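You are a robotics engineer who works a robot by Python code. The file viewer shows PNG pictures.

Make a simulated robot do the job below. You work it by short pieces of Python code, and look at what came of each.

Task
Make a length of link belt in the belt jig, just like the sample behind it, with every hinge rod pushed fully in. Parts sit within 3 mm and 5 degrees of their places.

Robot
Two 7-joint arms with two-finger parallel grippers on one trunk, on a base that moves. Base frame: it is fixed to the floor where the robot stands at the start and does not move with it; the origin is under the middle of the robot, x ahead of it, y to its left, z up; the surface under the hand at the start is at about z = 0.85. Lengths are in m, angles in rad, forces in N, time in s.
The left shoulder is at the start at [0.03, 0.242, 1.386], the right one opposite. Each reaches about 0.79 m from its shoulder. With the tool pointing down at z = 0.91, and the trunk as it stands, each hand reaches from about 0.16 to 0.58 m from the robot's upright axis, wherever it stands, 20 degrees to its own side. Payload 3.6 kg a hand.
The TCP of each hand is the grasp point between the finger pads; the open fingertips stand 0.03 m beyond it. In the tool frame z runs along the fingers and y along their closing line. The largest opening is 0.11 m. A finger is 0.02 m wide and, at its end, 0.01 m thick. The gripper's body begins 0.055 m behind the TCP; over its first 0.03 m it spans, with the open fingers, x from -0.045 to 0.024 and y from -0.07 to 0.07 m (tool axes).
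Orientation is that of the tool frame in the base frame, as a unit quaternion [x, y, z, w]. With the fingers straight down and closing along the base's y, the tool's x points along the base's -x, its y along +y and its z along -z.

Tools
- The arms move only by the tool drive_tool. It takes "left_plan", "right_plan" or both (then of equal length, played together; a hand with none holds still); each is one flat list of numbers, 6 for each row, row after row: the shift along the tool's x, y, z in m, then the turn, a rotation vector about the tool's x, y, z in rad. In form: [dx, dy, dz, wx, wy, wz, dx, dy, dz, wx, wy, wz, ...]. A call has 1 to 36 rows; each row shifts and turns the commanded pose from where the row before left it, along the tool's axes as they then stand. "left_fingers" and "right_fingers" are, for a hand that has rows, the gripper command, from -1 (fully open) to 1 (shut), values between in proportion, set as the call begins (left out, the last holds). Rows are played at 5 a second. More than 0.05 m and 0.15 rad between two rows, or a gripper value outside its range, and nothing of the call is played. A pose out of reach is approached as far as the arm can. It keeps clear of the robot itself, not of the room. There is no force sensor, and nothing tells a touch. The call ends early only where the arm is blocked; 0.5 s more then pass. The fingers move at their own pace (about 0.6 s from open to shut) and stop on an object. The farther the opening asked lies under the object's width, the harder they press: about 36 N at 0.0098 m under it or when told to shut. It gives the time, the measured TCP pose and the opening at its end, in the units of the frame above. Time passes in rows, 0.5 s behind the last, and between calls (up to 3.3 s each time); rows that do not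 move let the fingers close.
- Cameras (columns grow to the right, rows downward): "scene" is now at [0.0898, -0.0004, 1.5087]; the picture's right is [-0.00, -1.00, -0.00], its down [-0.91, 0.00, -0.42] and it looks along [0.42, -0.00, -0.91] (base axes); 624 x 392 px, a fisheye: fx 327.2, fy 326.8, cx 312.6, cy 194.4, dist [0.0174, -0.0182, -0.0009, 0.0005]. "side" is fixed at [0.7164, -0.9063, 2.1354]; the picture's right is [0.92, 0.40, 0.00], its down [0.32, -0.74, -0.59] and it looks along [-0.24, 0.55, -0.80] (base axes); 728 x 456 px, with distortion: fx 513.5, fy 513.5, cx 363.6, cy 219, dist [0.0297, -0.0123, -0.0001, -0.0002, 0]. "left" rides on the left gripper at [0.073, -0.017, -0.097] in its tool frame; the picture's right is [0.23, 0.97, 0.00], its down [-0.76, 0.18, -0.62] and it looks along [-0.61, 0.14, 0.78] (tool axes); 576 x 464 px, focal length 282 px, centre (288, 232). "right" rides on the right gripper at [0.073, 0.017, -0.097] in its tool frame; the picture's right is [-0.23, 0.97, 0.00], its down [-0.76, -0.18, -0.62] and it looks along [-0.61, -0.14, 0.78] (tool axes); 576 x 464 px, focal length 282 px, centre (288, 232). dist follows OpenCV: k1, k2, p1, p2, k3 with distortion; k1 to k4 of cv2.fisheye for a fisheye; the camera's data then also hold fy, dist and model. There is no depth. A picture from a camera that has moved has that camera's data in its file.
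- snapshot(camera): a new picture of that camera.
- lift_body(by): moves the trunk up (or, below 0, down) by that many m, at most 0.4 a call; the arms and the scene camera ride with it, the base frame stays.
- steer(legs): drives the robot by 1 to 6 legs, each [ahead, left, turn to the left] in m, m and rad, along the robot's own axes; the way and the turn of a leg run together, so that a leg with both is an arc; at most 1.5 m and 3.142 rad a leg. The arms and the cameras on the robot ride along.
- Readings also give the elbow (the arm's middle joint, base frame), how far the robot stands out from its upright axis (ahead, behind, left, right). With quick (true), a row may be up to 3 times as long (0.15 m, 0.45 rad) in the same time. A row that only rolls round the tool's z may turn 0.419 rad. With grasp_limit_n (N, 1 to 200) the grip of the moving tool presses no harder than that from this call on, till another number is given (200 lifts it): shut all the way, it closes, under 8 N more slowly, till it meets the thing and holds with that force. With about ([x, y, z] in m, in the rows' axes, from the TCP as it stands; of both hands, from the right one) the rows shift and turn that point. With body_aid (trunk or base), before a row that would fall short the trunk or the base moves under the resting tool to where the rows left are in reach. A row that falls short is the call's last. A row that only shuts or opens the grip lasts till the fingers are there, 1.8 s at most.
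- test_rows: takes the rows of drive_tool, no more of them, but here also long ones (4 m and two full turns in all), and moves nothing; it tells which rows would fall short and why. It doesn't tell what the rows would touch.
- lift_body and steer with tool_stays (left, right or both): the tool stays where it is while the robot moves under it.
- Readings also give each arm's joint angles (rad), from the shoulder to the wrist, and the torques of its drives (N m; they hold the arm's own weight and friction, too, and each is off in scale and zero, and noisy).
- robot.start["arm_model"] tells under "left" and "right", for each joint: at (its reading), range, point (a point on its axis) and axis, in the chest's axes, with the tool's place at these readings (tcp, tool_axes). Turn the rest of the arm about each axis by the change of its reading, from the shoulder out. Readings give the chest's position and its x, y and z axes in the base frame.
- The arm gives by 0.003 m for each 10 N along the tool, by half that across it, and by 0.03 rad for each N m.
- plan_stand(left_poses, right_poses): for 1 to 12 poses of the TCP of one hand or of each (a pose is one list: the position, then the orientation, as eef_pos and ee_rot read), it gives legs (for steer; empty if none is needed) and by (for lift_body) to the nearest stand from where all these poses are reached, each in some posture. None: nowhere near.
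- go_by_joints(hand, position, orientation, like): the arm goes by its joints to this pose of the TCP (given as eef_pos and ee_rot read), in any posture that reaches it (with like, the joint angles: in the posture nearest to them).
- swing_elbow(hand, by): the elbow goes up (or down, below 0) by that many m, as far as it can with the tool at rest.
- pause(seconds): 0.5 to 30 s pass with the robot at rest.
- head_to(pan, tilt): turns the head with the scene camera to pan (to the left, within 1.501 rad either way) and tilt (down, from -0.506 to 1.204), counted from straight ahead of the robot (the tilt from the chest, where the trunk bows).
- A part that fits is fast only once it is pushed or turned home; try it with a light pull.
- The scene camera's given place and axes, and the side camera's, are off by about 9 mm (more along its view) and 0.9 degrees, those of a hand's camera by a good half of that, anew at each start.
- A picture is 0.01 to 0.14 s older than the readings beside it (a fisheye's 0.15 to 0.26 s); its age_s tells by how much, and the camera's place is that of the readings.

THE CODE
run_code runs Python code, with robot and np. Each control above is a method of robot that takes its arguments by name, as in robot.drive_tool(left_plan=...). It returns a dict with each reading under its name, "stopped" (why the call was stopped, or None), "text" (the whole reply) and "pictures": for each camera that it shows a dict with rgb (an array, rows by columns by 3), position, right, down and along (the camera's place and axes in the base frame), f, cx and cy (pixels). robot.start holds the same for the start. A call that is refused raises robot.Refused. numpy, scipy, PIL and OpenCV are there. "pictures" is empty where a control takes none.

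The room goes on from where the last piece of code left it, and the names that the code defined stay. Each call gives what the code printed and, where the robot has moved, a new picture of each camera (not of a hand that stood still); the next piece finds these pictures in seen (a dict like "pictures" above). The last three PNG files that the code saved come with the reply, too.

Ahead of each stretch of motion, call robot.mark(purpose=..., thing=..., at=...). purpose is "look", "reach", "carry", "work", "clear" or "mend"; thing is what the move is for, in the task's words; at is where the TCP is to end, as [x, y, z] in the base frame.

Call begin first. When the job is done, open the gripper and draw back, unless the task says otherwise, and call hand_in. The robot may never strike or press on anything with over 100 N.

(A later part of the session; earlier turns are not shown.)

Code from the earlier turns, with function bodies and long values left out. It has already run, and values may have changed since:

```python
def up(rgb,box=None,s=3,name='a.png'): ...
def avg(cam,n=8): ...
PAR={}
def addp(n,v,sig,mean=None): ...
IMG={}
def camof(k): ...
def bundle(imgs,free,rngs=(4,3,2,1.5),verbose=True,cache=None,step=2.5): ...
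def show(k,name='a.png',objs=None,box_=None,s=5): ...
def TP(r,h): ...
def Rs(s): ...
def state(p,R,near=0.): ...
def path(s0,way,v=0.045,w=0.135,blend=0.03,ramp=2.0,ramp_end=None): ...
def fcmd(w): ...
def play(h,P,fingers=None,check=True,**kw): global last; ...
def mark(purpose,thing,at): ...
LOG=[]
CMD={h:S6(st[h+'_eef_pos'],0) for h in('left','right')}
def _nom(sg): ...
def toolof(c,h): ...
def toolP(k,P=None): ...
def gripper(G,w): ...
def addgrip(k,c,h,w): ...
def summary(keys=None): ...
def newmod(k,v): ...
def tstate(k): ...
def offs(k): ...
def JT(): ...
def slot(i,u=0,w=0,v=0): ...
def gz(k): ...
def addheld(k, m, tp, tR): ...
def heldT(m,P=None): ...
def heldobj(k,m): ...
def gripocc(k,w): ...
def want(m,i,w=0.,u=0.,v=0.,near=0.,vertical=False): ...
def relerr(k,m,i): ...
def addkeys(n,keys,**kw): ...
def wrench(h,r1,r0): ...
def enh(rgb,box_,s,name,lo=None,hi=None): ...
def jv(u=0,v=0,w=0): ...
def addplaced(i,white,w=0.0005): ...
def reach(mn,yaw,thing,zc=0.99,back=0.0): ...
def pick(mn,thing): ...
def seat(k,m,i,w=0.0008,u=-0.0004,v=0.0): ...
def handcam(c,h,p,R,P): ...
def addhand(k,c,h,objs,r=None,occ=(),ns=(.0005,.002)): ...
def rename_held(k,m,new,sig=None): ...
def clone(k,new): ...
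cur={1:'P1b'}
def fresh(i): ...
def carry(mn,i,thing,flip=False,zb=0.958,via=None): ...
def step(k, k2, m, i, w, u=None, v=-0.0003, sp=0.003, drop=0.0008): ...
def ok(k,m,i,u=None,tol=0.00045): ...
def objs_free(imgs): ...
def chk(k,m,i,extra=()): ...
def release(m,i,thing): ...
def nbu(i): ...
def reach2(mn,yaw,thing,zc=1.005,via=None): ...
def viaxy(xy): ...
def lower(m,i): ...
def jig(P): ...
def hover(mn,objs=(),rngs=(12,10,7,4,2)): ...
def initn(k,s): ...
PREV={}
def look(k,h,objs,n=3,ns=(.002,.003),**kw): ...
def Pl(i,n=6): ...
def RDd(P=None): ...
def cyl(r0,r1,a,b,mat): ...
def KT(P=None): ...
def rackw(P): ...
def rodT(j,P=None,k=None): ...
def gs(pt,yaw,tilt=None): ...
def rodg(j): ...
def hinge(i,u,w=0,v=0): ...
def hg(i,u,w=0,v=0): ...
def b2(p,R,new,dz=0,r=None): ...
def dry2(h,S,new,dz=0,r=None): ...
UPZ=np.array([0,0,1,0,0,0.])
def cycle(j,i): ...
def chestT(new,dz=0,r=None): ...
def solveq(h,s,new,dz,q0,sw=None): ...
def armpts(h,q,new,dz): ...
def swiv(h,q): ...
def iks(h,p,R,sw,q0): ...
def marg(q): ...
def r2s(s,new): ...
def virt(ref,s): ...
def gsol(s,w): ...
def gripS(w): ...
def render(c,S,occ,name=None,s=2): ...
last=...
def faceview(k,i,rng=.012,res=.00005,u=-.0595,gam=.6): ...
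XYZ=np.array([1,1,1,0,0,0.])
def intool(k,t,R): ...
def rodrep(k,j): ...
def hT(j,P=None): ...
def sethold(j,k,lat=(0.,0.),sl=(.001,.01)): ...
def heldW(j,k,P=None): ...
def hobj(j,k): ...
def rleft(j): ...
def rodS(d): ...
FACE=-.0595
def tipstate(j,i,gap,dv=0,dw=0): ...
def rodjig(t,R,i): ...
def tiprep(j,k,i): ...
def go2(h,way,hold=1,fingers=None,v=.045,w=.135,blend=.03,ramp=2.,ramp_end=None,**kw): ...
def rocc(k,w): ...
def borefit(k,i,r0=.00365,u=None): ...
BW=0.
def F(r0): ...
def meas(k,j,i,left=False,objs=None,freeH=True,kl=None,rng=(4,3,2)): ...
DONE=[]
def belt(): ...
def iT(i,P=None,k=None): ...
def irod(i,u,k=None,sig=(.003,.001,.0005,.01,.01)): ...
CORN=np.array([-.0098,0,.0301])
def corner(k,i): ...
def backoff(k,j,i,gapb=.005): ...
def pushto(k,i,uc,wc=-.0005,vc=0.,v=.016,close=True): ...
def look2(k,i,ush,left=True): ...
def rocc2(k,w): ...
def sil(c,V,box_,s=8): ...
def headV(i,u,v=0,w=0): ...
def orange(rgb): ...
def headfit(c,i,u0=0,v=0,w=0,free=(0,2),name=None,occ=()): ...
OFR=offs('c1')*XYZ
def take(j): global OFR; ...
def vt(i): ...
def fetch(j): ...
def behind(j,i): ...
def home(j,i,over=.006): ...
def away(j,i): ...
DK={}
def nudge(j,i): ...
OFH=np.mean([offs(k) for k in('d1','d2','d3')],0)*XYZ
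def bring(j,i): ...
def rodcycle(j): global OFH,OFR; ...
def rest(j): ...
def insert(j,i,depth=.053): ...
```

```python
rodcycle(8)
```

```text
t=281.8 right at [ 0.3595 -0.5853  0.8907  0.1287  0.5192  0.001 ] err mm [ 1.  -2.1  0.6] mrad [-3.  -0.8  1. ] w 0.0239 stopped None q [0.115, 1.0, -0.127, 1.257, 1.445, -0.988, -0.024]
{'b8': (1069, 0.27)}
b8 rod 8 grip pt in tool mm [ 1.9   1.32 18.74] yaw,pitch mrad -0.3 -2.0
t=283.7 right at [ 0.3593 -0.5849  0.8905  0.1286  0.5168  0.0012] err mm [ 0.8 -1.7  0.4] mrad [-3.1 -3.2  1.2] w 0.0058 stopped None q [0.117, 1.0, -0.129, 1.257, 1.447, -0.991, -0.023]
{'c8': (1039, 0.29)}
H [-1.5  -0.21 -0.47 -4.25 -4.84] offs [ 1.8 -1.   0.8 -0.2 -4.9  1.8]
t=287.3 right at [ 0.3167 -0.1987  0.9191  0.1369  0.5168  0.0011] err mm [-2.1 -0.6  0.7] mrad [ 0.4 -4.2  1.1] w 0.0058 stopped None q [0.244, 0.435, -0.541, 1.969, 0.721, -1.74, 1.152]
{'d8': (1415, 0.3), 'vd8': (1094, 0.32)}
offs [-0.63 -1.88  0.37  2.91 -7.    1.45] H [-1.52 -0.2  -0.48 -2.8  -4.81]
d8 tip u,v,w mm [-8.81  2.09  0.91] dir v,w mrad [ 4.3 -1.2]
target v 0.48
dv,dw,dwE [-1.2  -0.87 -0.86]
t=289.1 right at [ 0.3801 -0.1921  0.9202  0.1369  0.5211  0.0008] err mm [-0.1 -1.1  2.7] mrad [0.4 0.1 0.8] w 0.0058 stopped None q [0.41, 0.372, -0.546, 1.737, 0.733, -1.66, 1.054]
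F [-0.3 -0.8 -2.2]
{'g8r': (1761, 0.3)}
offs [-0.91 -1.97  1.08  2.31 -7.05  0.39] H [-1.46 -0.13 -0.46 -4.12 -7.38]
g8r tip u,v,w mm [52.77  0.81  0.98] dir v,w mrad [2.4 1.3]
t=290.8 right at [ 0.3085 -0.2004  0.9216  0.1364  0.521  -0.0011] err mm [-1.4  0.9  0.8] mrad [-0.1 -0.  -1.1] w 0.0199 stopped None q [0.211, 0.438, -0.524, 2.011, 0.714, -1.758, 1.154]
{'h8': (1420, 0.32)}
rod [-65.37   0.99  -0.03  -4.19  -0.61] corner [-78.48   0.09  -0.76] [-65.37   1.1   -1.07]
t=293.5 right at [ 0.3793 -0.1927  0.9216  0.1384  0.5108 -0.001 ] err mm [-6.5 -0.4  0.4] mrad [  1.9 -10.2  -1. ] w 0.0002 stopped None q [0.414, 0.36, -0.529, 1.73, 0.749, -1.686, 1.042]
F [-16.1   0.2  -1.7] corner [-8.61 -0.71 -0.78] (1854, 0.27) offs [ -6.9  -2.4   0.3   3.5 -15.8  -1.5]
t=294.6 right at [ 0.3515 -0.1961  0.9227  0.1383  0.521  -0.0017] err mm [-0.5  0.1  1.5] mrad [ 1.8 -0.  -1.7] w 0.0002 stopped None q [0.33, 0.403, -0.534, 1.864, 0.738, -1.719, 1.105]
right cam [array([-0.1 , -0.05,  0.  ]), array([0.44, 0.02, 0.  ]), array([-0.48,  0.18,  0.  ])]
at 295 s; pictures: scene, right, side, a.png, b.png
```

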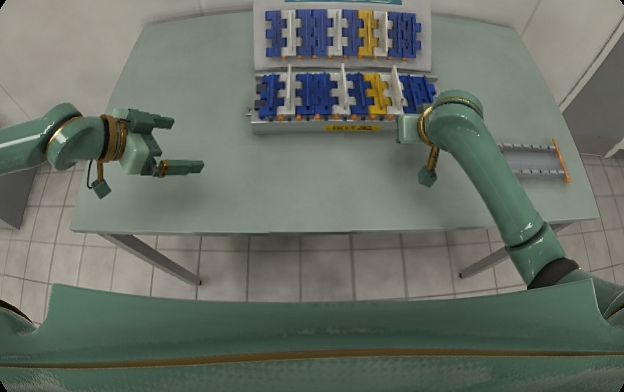

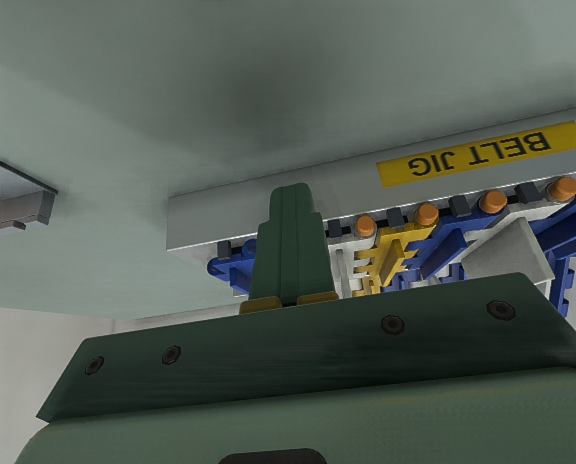

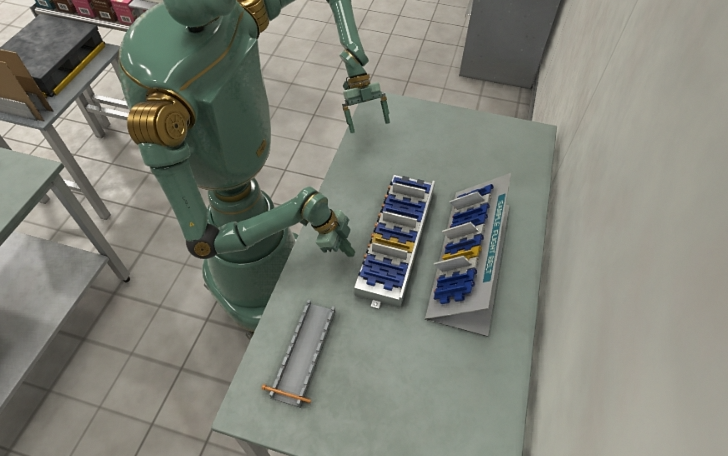

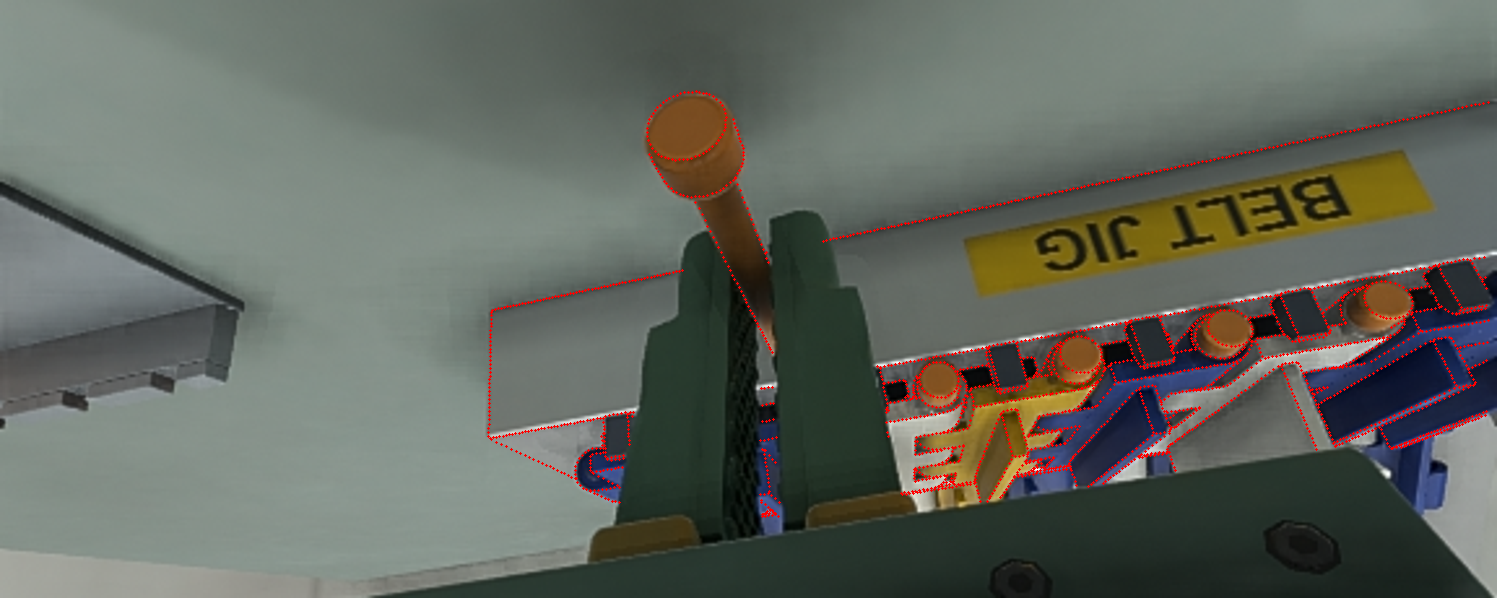

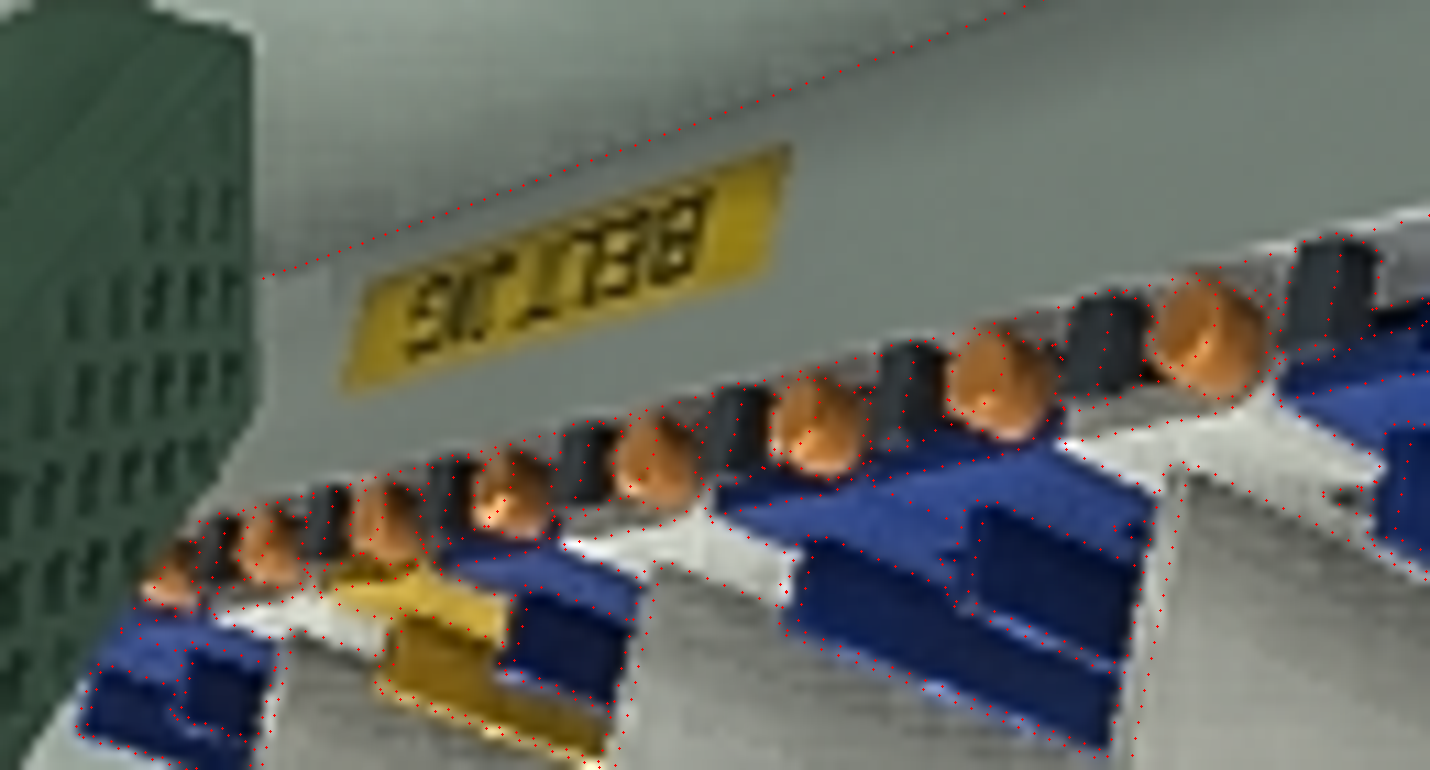

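```python
rodcycle(9)
```

```text
t=298.1 right at [ 0.3637 -0.6155  0.8898  0.1365  0.5171 -0.0009] err mm [ 2.  -2.1  0. ] mrad [ 4.8 -2.9 -0.9] w 0.0241 stopped None q [0.185, 0.963, -0.08, 1.107, 1.504, -1.038, -0.188]
{'b9': (912, 0.24)}
b9 rod 9 grip pt in tool mm [ 1.31  1.09 17.91] yaw,pitch mrad -6.6 -2.9
t=299.9 right at [ 0.3628 -0.6152  0.8911  0.1351  0.5173  0.0016] err mm [ 1.1 -1.8  1.3] mrad [ 3.4 -2.7  1.6] w 0.006 stopped None q [0.188, 0.963, -0.084, 1.108, 1.503, -1.04, -0.182]
{'c9': (866, 0.25)}
H [-2.2  -0.03 -0.19 -5.03 -3.45] offs [ 3.  -0.4  0.8  4.5 -3.3 -1.2]
t=303.1 right at [ 0.3241 -0.2379  0.9184  0.1404  0.5196  0.0062] err mm [-0.3 -1.3  1.2] mrad [ 3.9 -1.4  6.2] w 0.006 stopped None q [0.215, 0.532, -0.475, 1.976, 0.782, -1.656, 1.08]
{'d9': (1307, 0.3), 'vd9': (1088, 0.33)}
offs [ 0.13 -2.7   1.04  7.78 -4.82  7.06] H [-2.16 -0.06 -0.16 -3.69 -3.05]
d9 tip u,v,w mm [-8.31  0.89  0.72] dir v,w mrad [ 8.3 -0.8]
target v 0.11
dv,dw,dwE [-0.59 -0.55 -0.37]
t=304.9 right at [ 0.3862 -0.2299  0.9185  0.1404  0.5196  0.0062] err mm [ 1.  -1.   1.7] mrad [ 3.9 -1.4  6.2] w 0.006 stopped None q [0.393, 0.457, -0.496, 1.742, 0.799, -1.604, 0.981]
F [-1.7 -0.2 -0.2]
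{'g9r': (1589, 0.32)}
offs [ 0.3  -2.3   1.73  7.42 -8.27  5.77] H [-2.   -0.03 -0.12 -4.65 -3.95]
g9r tip u,v,w mm [53.33  0.75  0.85] dir v,w mrad [ 7.  -3.3]
time: 310.9
left_eef_pos: [0.2336, 0.2346, 1.0023]
left_ee_rot: [0.355, 0.869, -0.131, 0.317]
left_width: 0.1098
left_joint angles: [1.758, 1.236, -2.292, 2.15, -2.182, 0.414, -3.002]
left_joint torques: [9.84, -0.85, 6.24, 2.84, -0.11, -0.6, 0.2]
left_elbow: [-0.0375, 0.4886, 1.3]
right_eef_pos: [0.3819, -0.2292, 0.9203]
right_ee_rot: [-0.066, 0.961, 0.021, 0.268]
right_width: 0.0133
right_joint angles: [0.351, 0.475, -0.485, 1.796, 0.768, -1.581, 0.991]
right_joint torques: [9.47, 3.47, 4.28, 6.36, -0.52, 0.3, 0.0]
right_elbow: [0.0437, -0.4081, 1.0391]
right joints allow a turn about the tool's z of: [1.92, -5.061]
trunk travel left (down, up): [-0.419, 0.344]
robot x, y, heading: [-0.1409, -0.055, 0.11]
stands out: [0.528, 0.311, 0.605, 0.445]
chest position: [-0.1162, -0.0509, 1.3058]
chest axes: [[0.9915, 0.1113, -0.0671], [-0.1117, 0.9937, -0.0021], [0.0664, 0.0096, 0.9977]]
head pan, tilt: [-0.005, 1.133]
stopped in row 4 (right hand): the arm was blocked; the commanded pose is now the measured one
Traceback (most recent call last):
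  File "code110", line 6, in rodcycle
    fetch(j); take(j); bring(j,j); show('d%d'%j,'a.png',None,(0,100,576,330),2.6); rest(j)
                                                                                   ~~~~^^^
  File "code110", line 8, in rest
    insert(j,j); behind(j,j); home(j,j); kl=away(j,j)
                 ~~~~~~^^^^^
  File "code104", line 13, in behind
    ush=backoff(k,j,i,.006); ko=irod(i,ush,'I%da'%i); k='h%d'%j
  File "code95", line 11, in backoff
    P=path(c0,[T],v=.03,ramp=1.5,ramp_end=1.5); play('right',np.vstack([c0[None],P]),fcmd(.020)); return ush
                                                ~~~~^^^^^^^^^^^^^^^^^^^^^^^^^^^^^^^^^^^^^^^^^^^^
RuntimeError: stopped: stopped in row 4 (right hand): the arm was blocked; the commanded pose is now the measured one
at 311 s; pictures: scene, right, left, side, a.png
```

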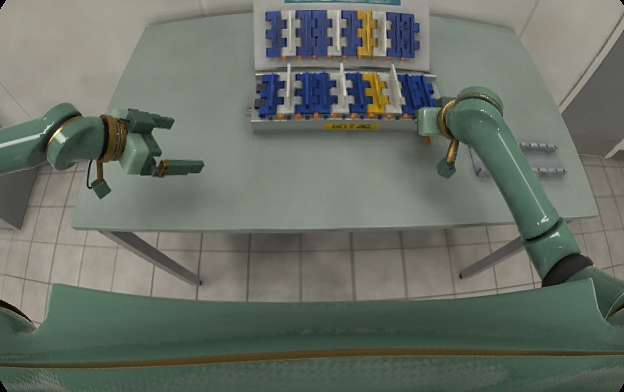

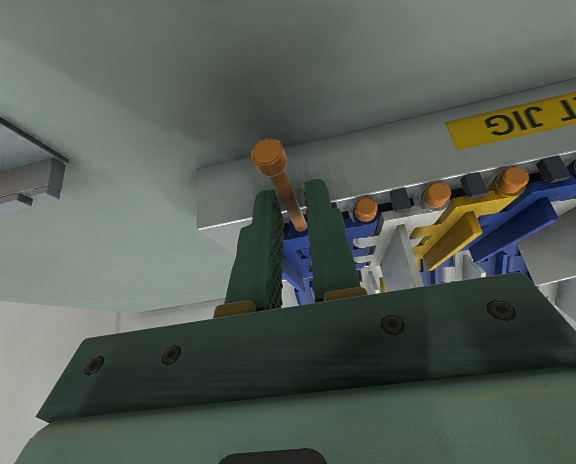

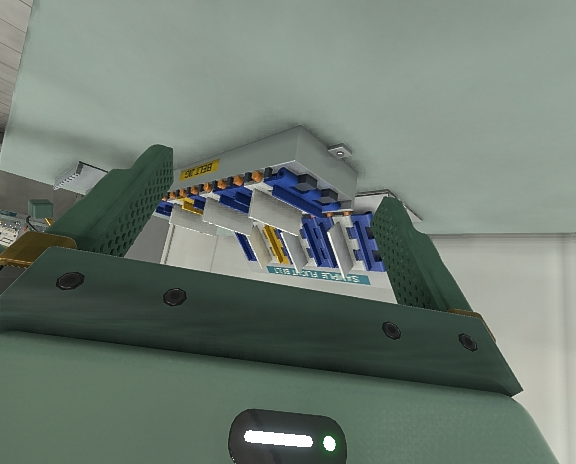

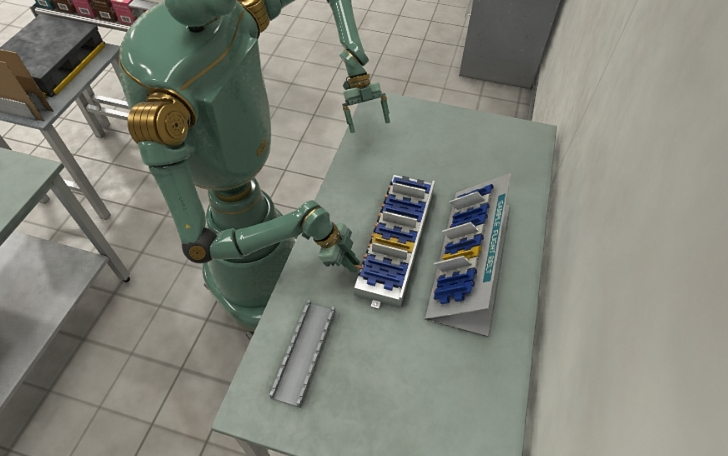

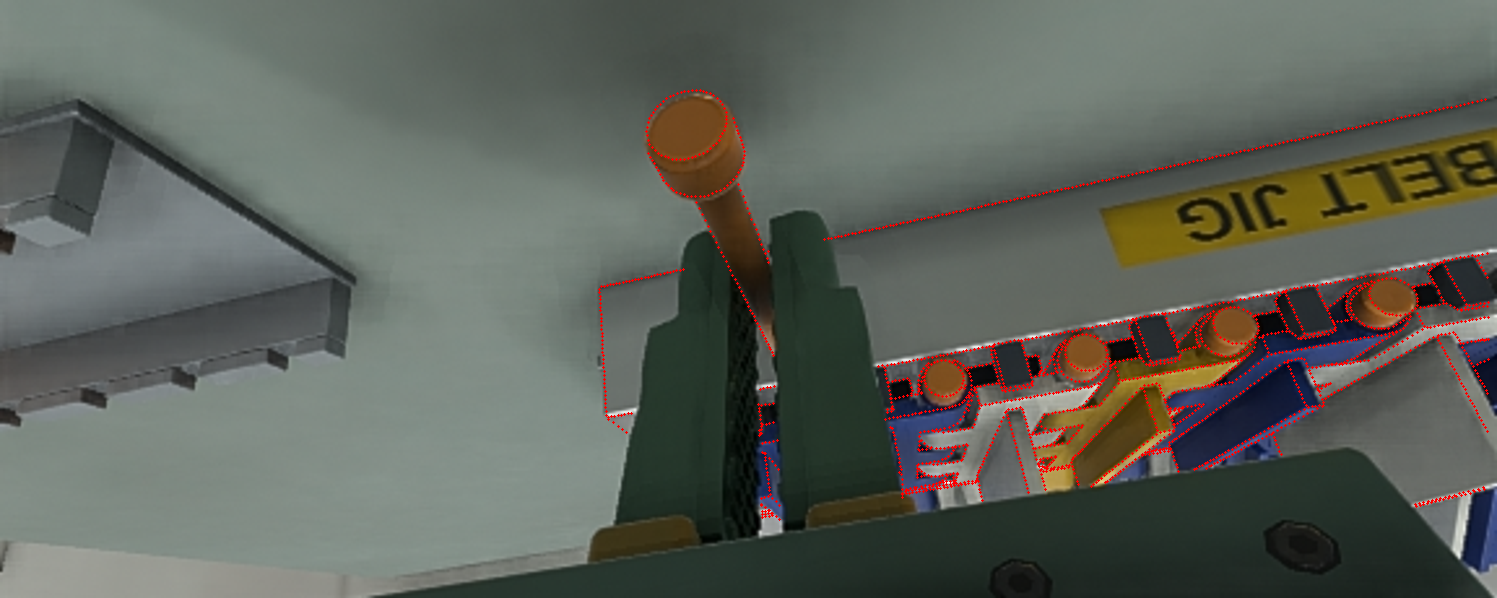

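```python
print(corner('g9r',9)*1000,[np.round(corner('g%dr'%j,j)[0]*1000,1) for j in range(1,9)])
print(LOG[-2].keys() if isinstance(LOG[-2],dict) else type(LOG[-2])); print(last['time'],last['right_width'],CMD['right'])
rb=robot.snapshot(camera='right'); print(rb['text'][:600])
CMD['right']=state(*TP(last,'right'),0.); PREV.clear()
ko=irod(9,-.0647,'I9x')
look('x9','right',belt()+[ko],n=6,ns=(.004,.008)); bundle(['x9'],['n_x9'],rngs=(8,6,4,3,2)); bundle(['x9'],['n_x9',ko],rngs=(4,3,2,1.5))
print('n',PAR['n_x9']*1000,'corner',corner('x9',9)*1000,'rod',PAR[ko]*1000,tstate('x9'))
print('F',F(IMG['g9r']['r']))
show('x9','a.png',None,(0,100,576,330),2.6); up(camof('x9')['rgb'],(200,130,400,290),7,'b.png')
sd=avg('side',8); up(sd['rgb'],(320,225,420,320),12,'c.png')
```

```text
[-6.7258  0.4585 -3.6501] [np.float64(-10.0), np.float64(-12.8), np.float64(-11.5), np.float64(-13.0), np.float64(-8.9), np.float64(-10.3), np.float64(-8.2), np.float64(-7.8)]
<class 'tuple'>
310.9 0.0133 [ 0.3143 -0.2388  0.9201  0.1365  0.521   0.    ]
taken
{'x9': (1600, 0.35)}
{'x9': (1589, 0.32)}
n [-2.1974 -0.8121  0.8451 -2.2757  1.8693  1.0343] corner [-12.3901   0.8067  -0.3254] rod [-65.2257   0.3324  -0.0761   0.5633  -1.6947] [ 0.3791 -0.2316  0.9211  0.1389  0.5452  0.0063]
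F [ 2.5  0.5 -1.9]
at 311 s; pictures: a.png, b.png, c.png
```

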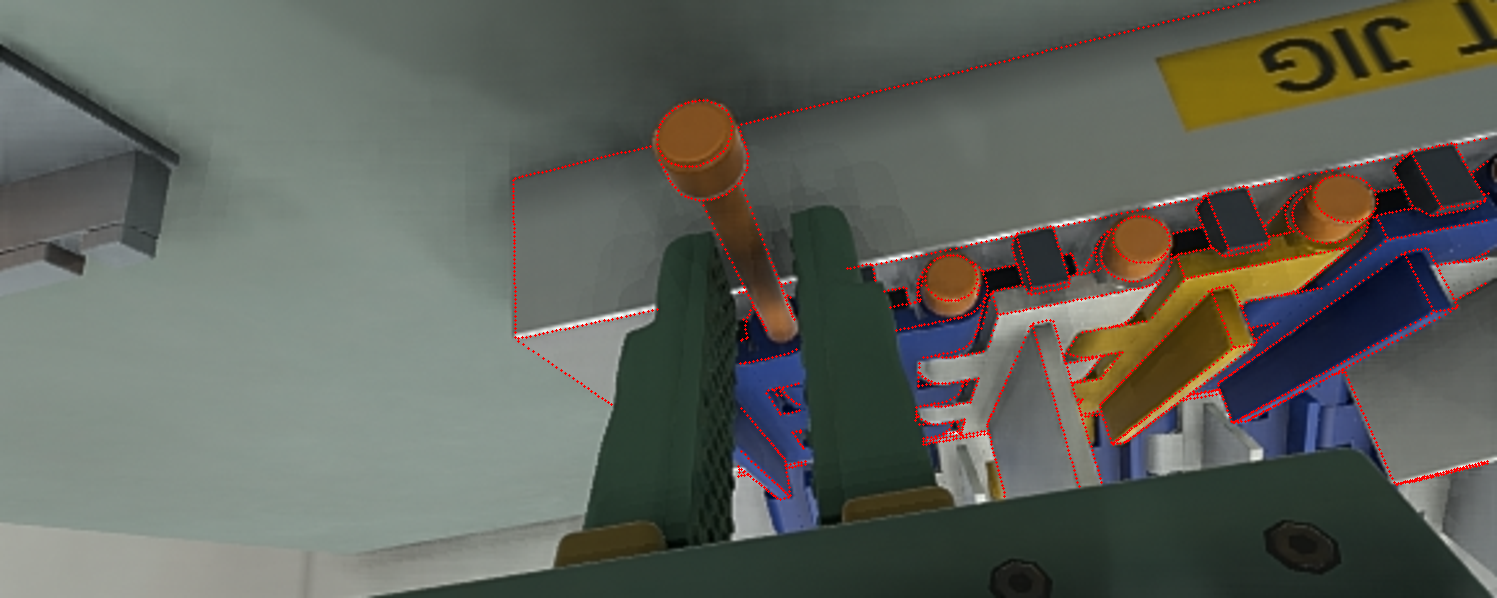

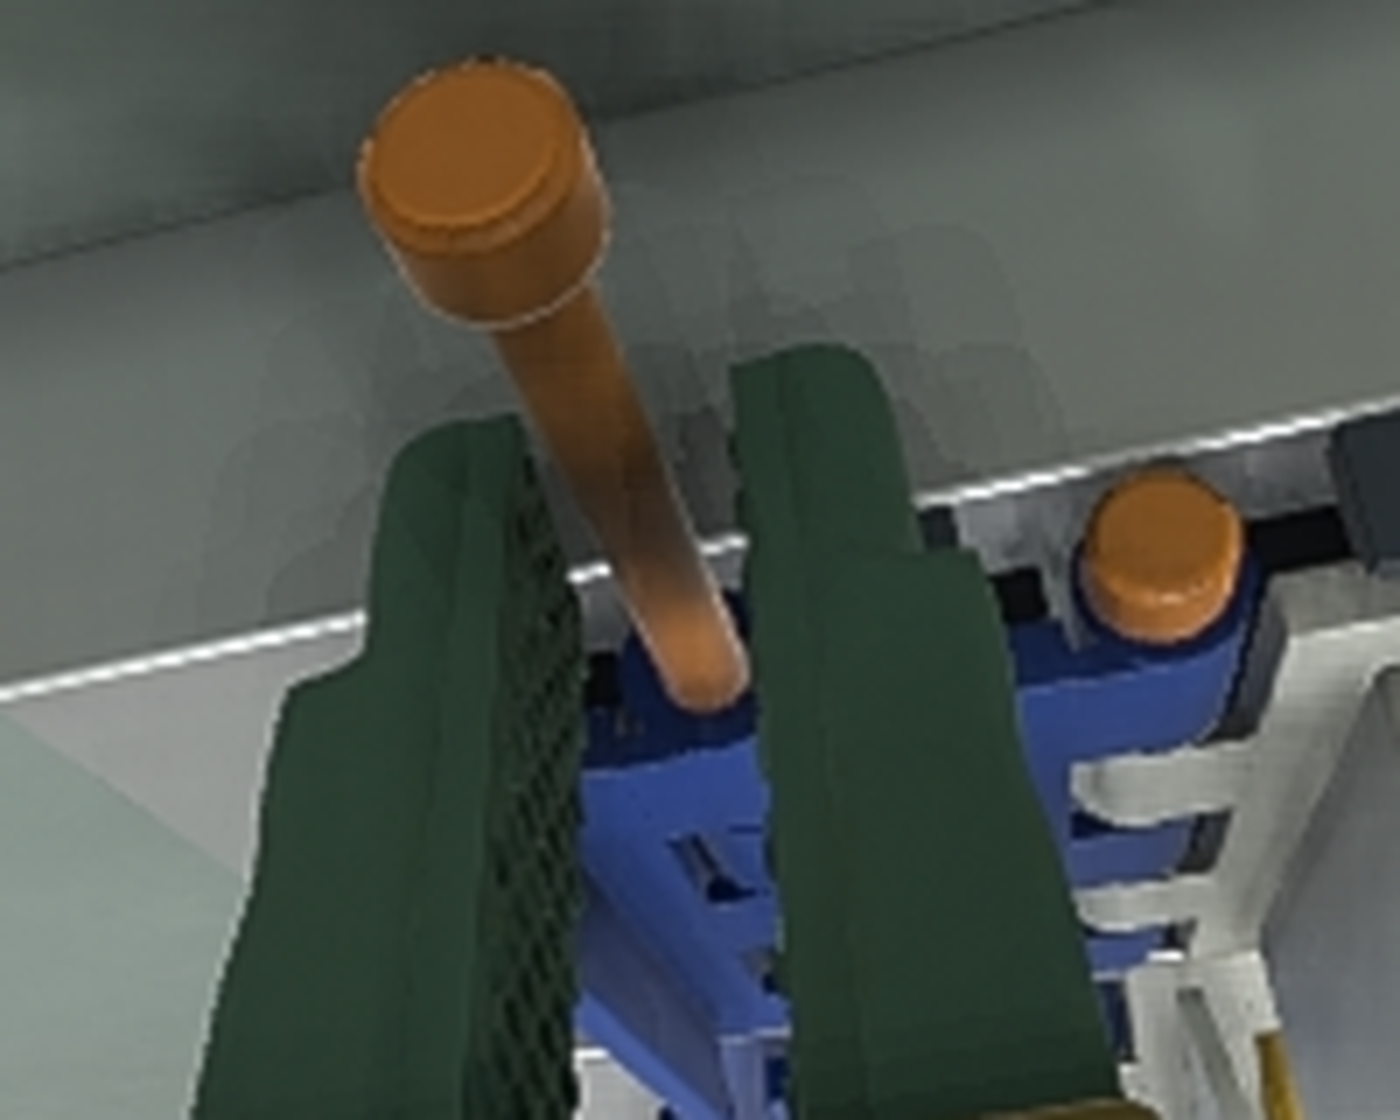

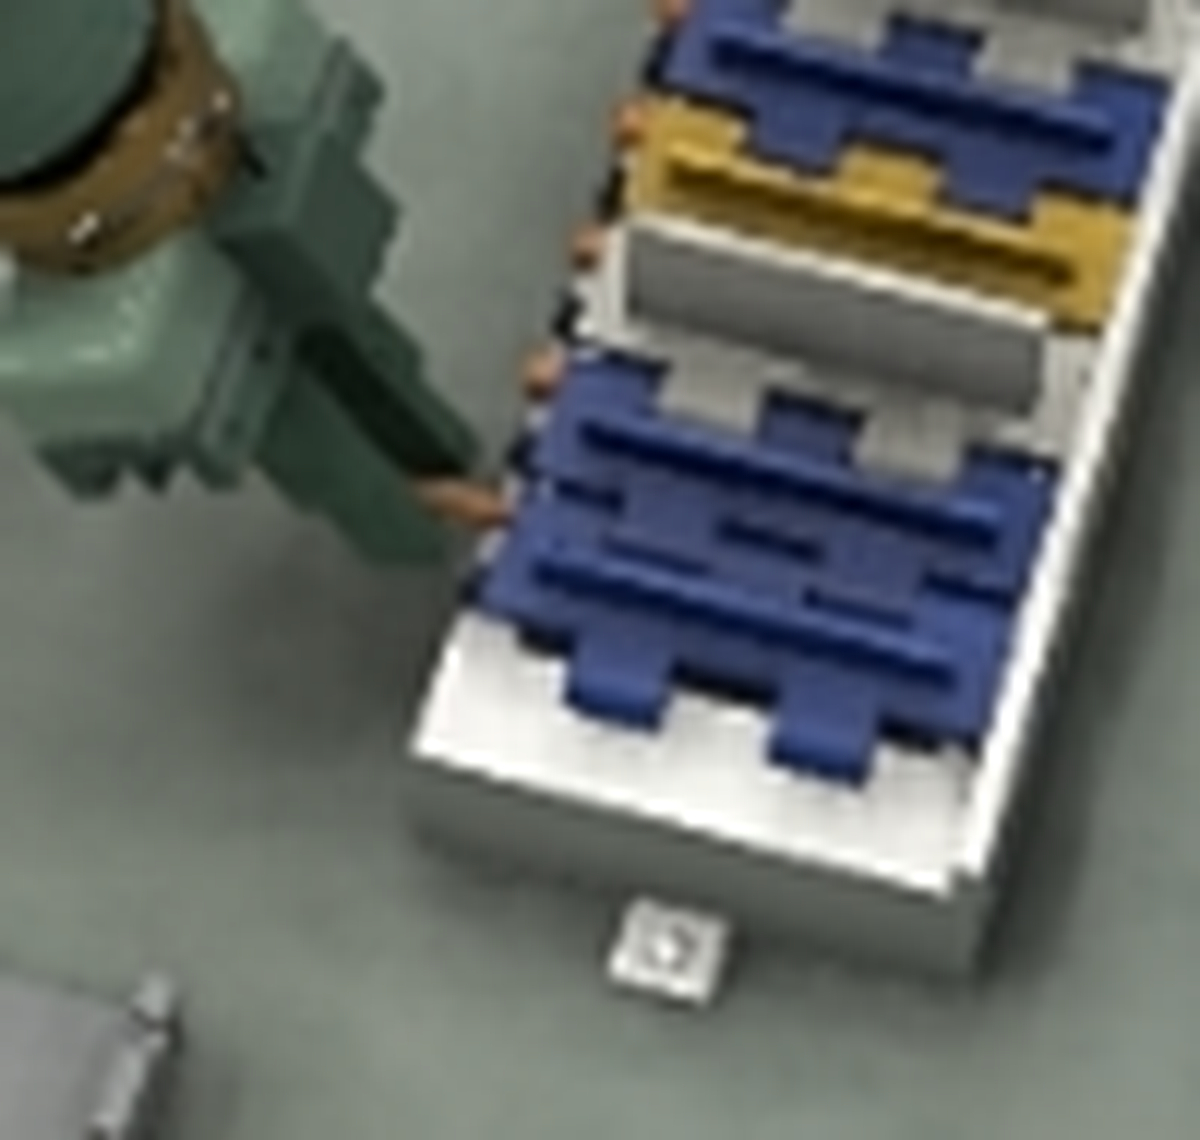

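```python
o=offs('x9'); print(o*1000)
ush=PAR['I9x'][0]; T=np.r_[0,0,0,.134,.521,0]; T[:3]=hinge(9,FACE+ush-RDd()['hl']-.006,-.0003,.0003)-Rs(T)@CORN-o[:3]
mark('mend','hinge rod 9',T[:3]); r0=last
c0=CMD['right'].copy(); play('right',np.vstack([c0[None],path(c0,[T],v=.022,ramp=2.,ramp_end=1.5)]),fcmd(.020)); print('F',F(r0))
ko=irod(9,ush,'I9a'); k='h9'
look(k,'right',belt()+[ko],n=4,ns=(.003,.005)); bundle([k],['n_'+k],rngs=(8,6,4,3,2),verbose=False); bundle([k],['n_'+k,ko],rngs=(4,3,2,1.5))
c=corner(k,9); print('rod',np.round(PAR[ko]*1000,2),'corner',np.round(c*1000,2),headfit(camof(k),9,PAR[ko][0],0,0,free=(1,2)),offs(k)*1000)
show('h9','a.png',None,(100,100,576,330),3)
```

```text
[-2.759  -2.438   0.7784  0.3974  0.9501  1.3496]
t=313.5 right at [ 0.3124 -0.2412  0.9231  0.14    0.5257  0.0038] err mm [-4.2 -3.1  2.2] mrad [6.  4.7 3.8] w 0.0198 stopped None q [0.168, 0.543, -0.452, 2.035, 0.771, -1.676, 1.096]
F [-0.8 -0.3  2.9]
{'h9': (1377, 0.32)}
rod [-65.24   0.17   0.    -0.55   0.11] corner [-80.5   -1.     0.86] [-65.24   0.    -0.34] [-4.3036 -4.1874  1.8748  6.7024  2.714   3.3282]
at 314 s; pictures: scene, right, left, side, a.png
```

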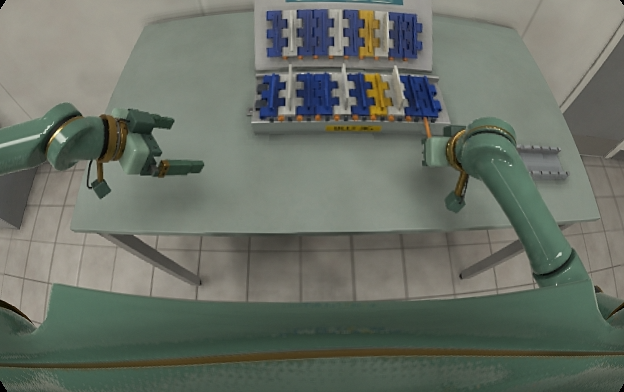

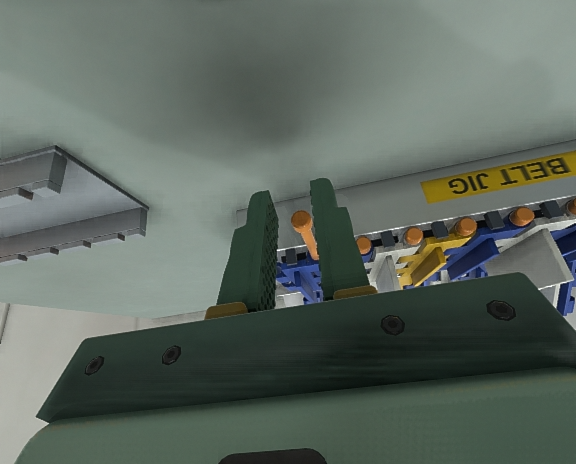

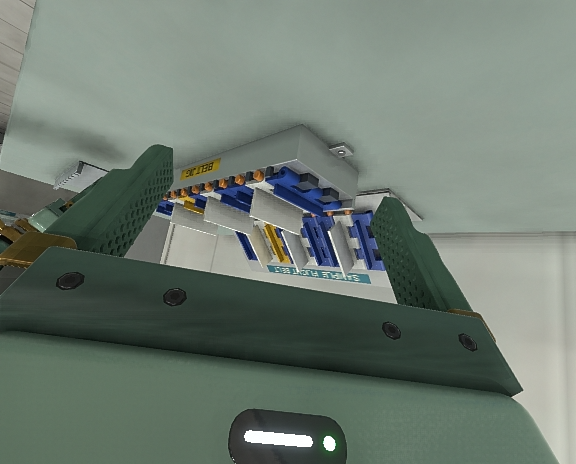

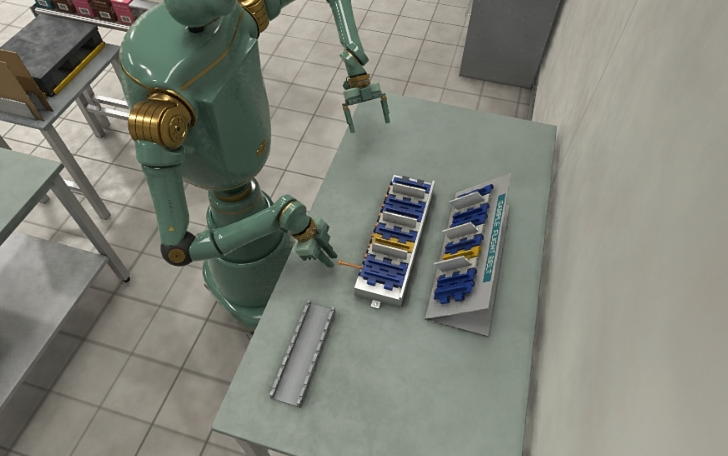

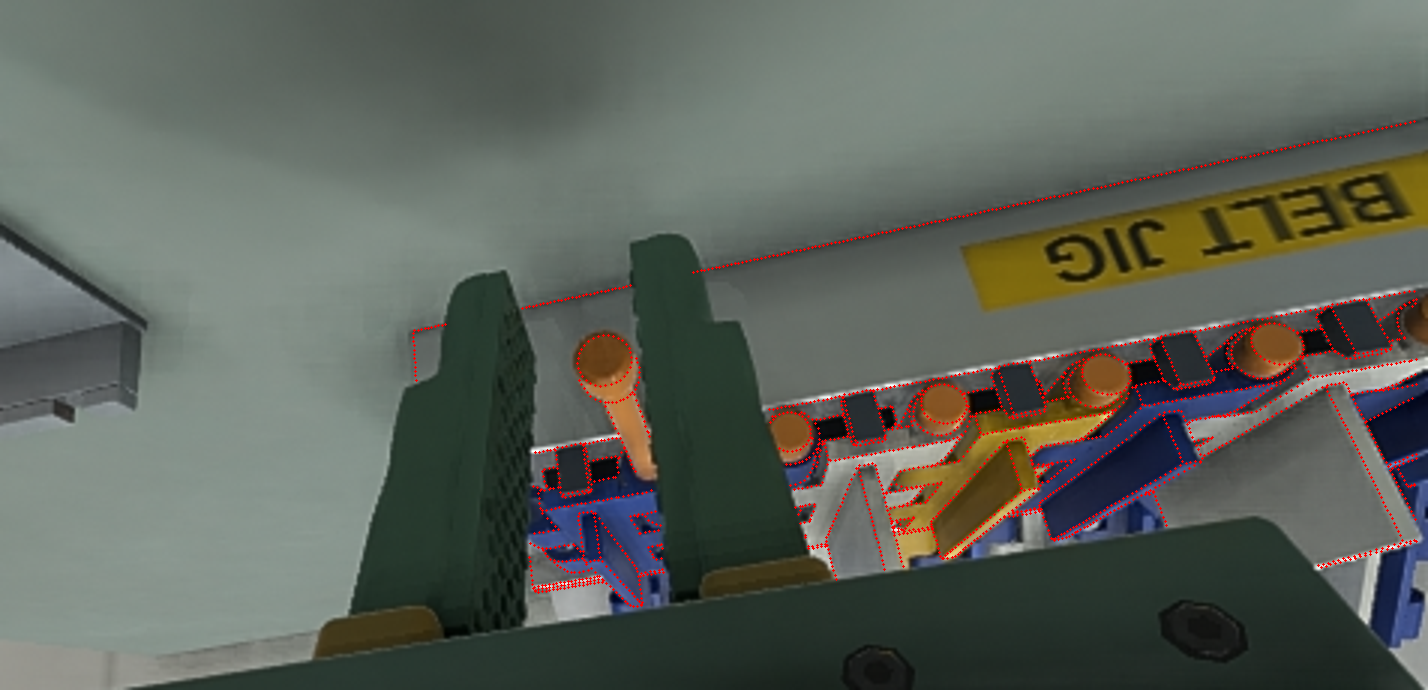

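```python
home(9,9,.006)
print('right cam',[headfit(camof('j9'),i,free=(0,1)) for i in range(5,9)])
T=CMD['right']+jv(-.034,.0006); mark('clear','hinge rod 9',T[:3])
go2('right',[T],v=.025,hold=0,ramp=1.2,ramp_end=1.)
irod(9,0.,sig=(.001,.0005,.0005,.004,.004)); DONE.append('I9')
sc=avg('scene',10); sd=avg('side',10)
up(sc['rgb'],(240,0,460,140),6,'a.png'); up(sd['rgb'],(330,160,530,345),6,'b.png')
```

```text
t=316.5 right at [ 0.3838 -0.2317  0.9218  0.1374  0.513   0.0033] err mm [-9.5 -3.8  2.1] mrad [ 3.4 -8.   3.3] w 0.0001 stopped None q [0.384, 0.452, -0.48, 1.751, 0.805, -1.625, 0.981]
F [-12.8   0.4  -3.9] corner [-8.29 -0.26 -1.45] (1614, 0.34) offs [ -9.2  -4.2   1.1   9.  -11.8   3.7]
right cam [None, array([ 0.38, -0.09,  0.  ]), array([-0.51,  0.21,  0.  ]), array([0.05, 0.41, 0.  ])]
t=317.5 right at [ 0.3556 -0.2347  0.9208  0.1419  0.5257  0.0033] err mm [-4.  -2.9  1.1] mrad [7.9 4.7 3.3] w 0.0001 stopped None q [0.291, 0.485, -0.466, 1.874, 0.782, -1.644, 1.028]
at 318 s; pictures: scene, right, side, a.png, b.png
```

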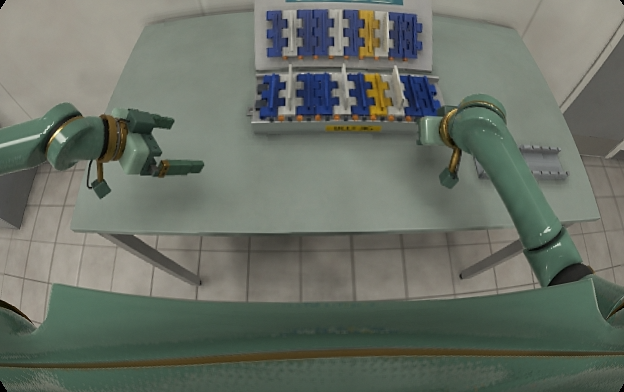

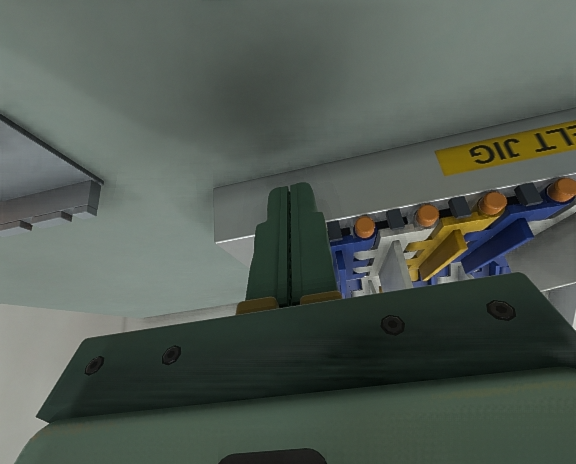

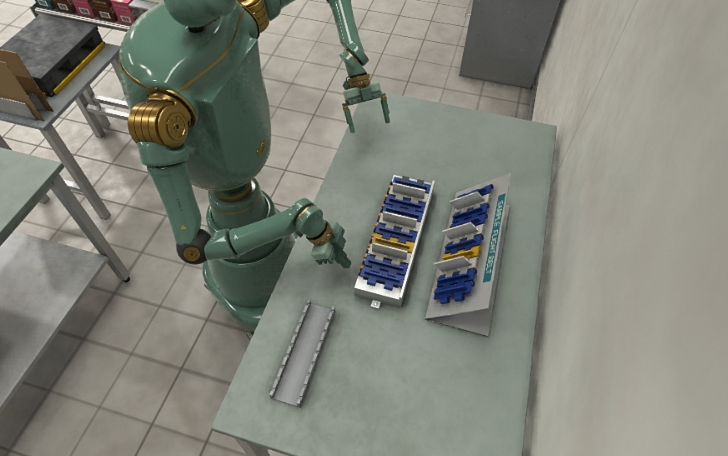

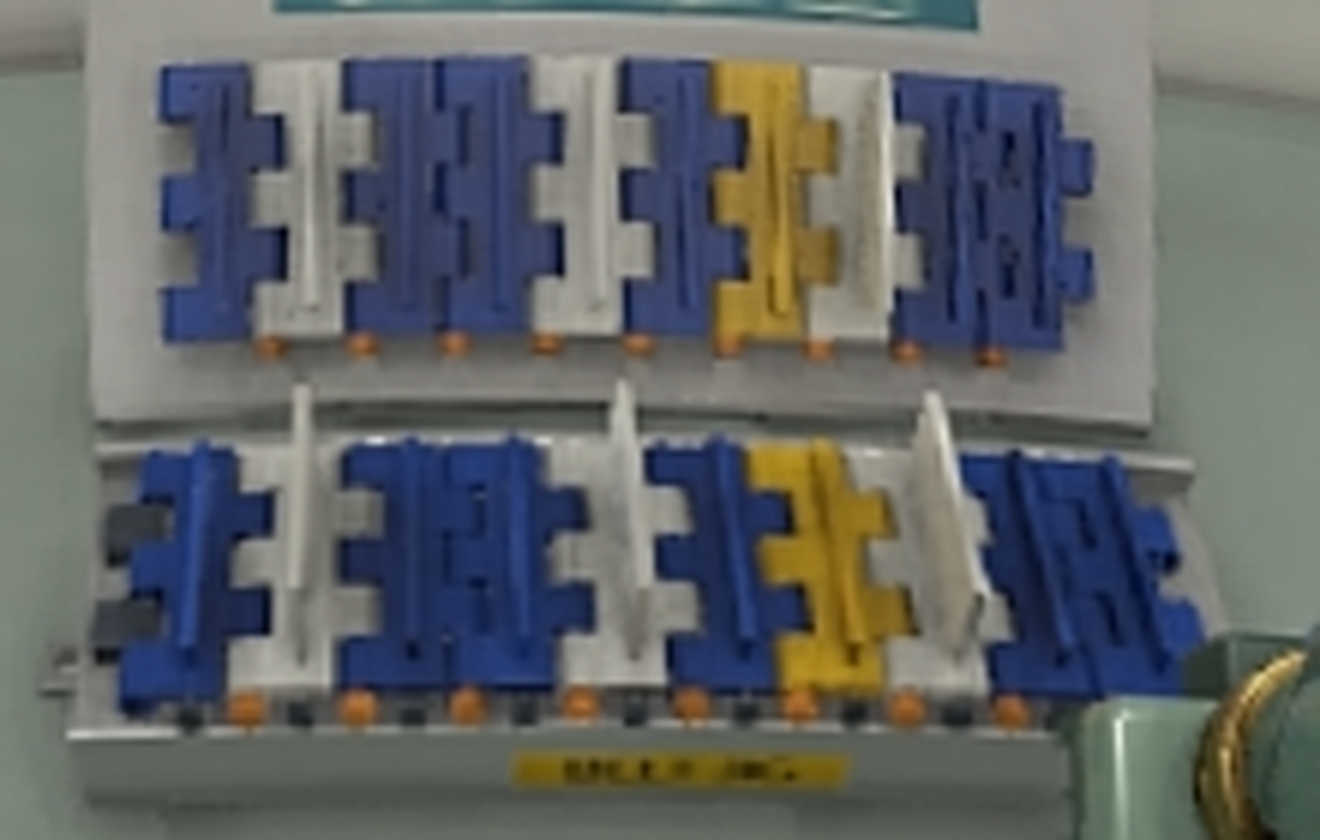

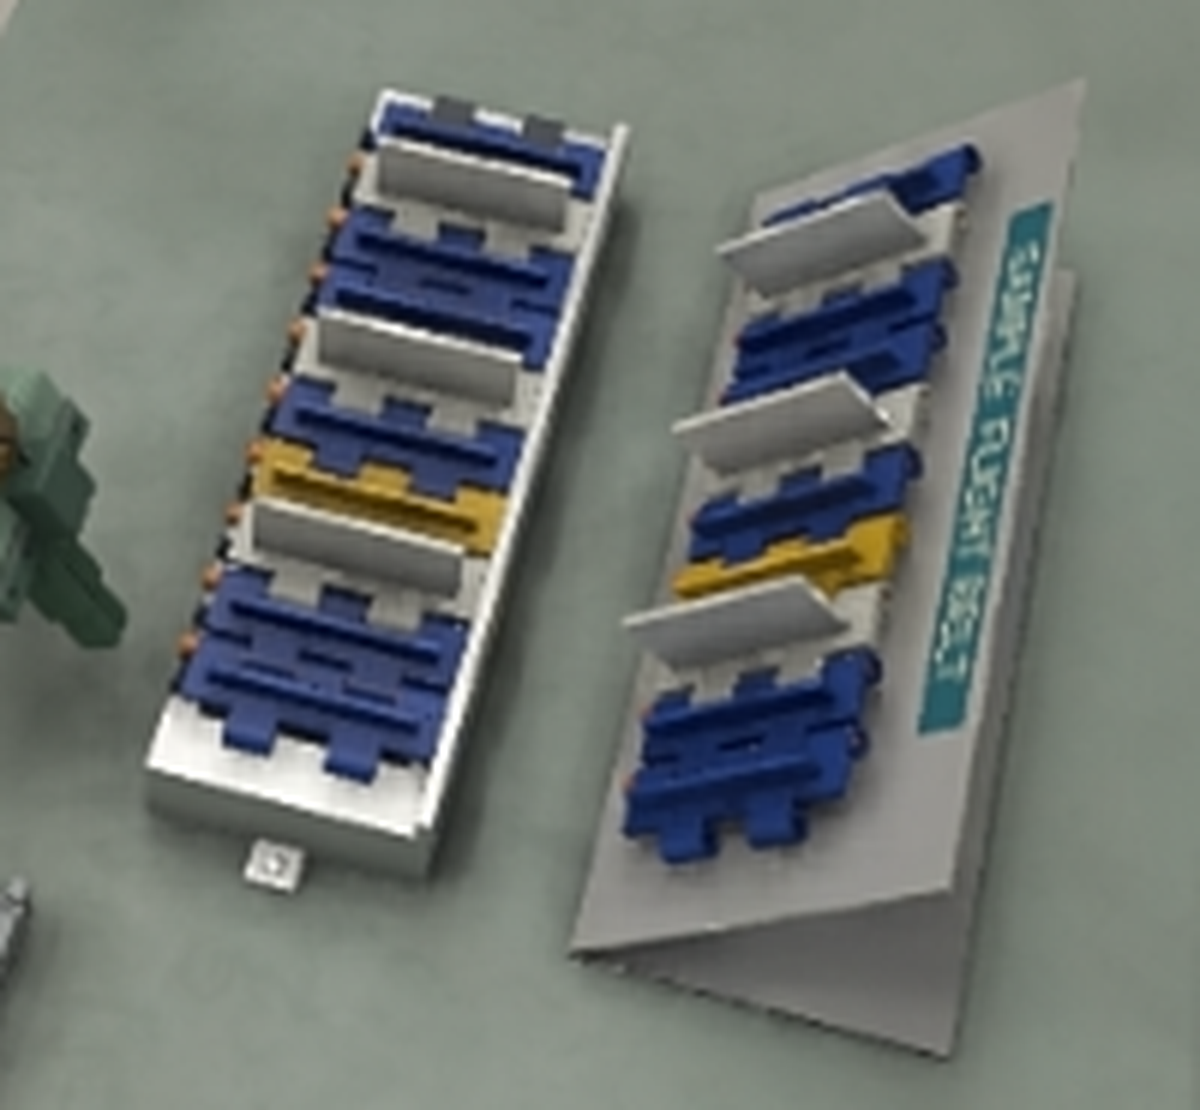

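```python
T=CMD['right']+jv(-.075,.0,.11); mark('clear','link belt',T[:3])
go2('right',[T],fingers=-1,hold=0,ramp=1.5,ramp_end=2.5)
PREV.clear()
for i in range(1,11): fresh(i)
look('z_r','right',belt(),n=10,ns=(.004,.008)); look('z_l','left',belt(),n=10,ns=(.006,.01))
bundle(['z_r'],['n_z_r'],rngs=(8,6,4,3,2,1.5)); bundle(['z_l'],['n_z_l'],rngs=(8,6,4,3,2,1.5))
bundle(['z_r','z_l'],['n_z_r','n_z_l']+[cur[i] for i in range(1,11)],rngs=(2,1.5,1.5))
for i in range(1,11): print('module',i,np.round(PAR[cur[i]]*1000,1))
for i in range(1,10): print('rod',i,'right',headfit(camof('z_r'),i,free=(0,1)),'left',headfit(camof('z_l'),i,free=(0,)) if i<8 else '')
up(camof('z_r')['rgb'],(150,0,576,260),3.5,'a.png'); show('z_r','b.png',None,(150,0,576,260),3.5); up(camof('z_l')['rgb'],(150,115,380,250),6,'c.png')
print(last['text'])
```

```text
t=318.9 right at [ 0.2823 -0.2447  1.0316  0.138   0.5296  0.0041] err mm [-2.9 -3.   1.9] mrad [4.  8.6 4.1] w 0.11 stopped None q [0.236, 0.565, -0.34, 2.36, 1.178, -2.22, 1.407]
{'z_r': (2193, 0.29)}
{'z_l': (1065, 0.31)}
{'z_r': (2174, 0.25), 'z_l': (1071, 0.3)}
module 1 [ 0.  -0.1  0.1 -2.2  1.2  0.1]
module 2 [ 0.3 -0.4  0.2  2.  -3.2 -0.5]
module 3 [ 0.2 -0.3  0.2 12.4 -3.8  2.2]
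module 4 [ 0.1  0.4 -0.1  1.2  0.3 -0.3]
module 5 [-0.2 -0.1  0.2  1.5 -1.1  0.6]
module 6 [-0.3 -0.  -0.1  0.4 -0.4  0.1]
module 7 [-0.2  0.2  0.1  0.3 -1.2  0.9]
module 8 [-0.2  0.4 -0.  -0.9 -0.9  0.7]
module 9 [-0.6  0.5 -0.1 -0.3 -0.6 -0.1]
module 10 [-0.2  0.5 -0.4  0.3 -1.2  0.1]
rod 1 right None left [-0.23  0.    0.  ]
rod 2 right None left [-0.13  0.    0.  ]
rod 3 right [ 0.11 -0.22  0.  ] left [-0.66  0.    0.  ]
rod 4 right [-0.2   0.16  0.  ] left [-0.97  0.    0.  ]
rod 5 right [ 0.2  -0.05  0.  ] left [-0.96  0.    0.  ]
rod 6 right [ 1.22 -0.11  0.  ] left [-1.49  0.    0.  ]
rod 7 right [-0.65  0.12  0.  ] left [-1.47  0.    0.  ]
rod 8 right [0.   0.47 0.  ] left 
rod 9 right [-0.12  0.33  0.  ] left 
time: 318.9
left_eef_pos: [0.2288, 0.2326, 1.0043]
left_ee_rot: [0.356, 0.869, -0.13, 0.319]
left_width: 0.1098
left_joint angles: [1.761, 1.236, -2.292, 2.152, -2.178, 0.414, -3.005]
left_joint torques: [9.19, -0.7, 6.53, 2.39, -0.2, -0.42, 0.24]
left_elbow: [-0.0392, 0.4903, 1.3006]
right_eef_pos: [0.2823, -0.2447, 1.0316]
right_ee_rot: [-0.066, 0.963, 0.02, 0.261]
right_width: 0.11
right_joint angles: [0.236, 0.565, -0.34, 2.36, 1.178, -2.22, 1.407]
right_joint torques: [7.41, 3.04, 3.24, 4.39, -0.44, 0.17, 0.07]
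right_elbow: [0.0169, -0.4397, 1.0474]
right joints allow a turn about the tool's z of: [1.92, -4.712]
trunk travel left (down, up): [-0.419, 0.344]
robot x, y, heading: [-0.1411, -0.0546, 0.118]
stands out: [0.471, 0.311, 0.603, 0.472]
chest position: [-0.1204, -0.0543, 1.3057]
chest axes: [[0.9915, 0.1139, -0.0625], [-0.1142, 0.9935, 0.0], [0.0621, 0.0072, 0.998]]
head pan, tilt: [-0.005, 1.133]
at 319 s; pictures: scene, right, side, a.png, b.png, c.png
```

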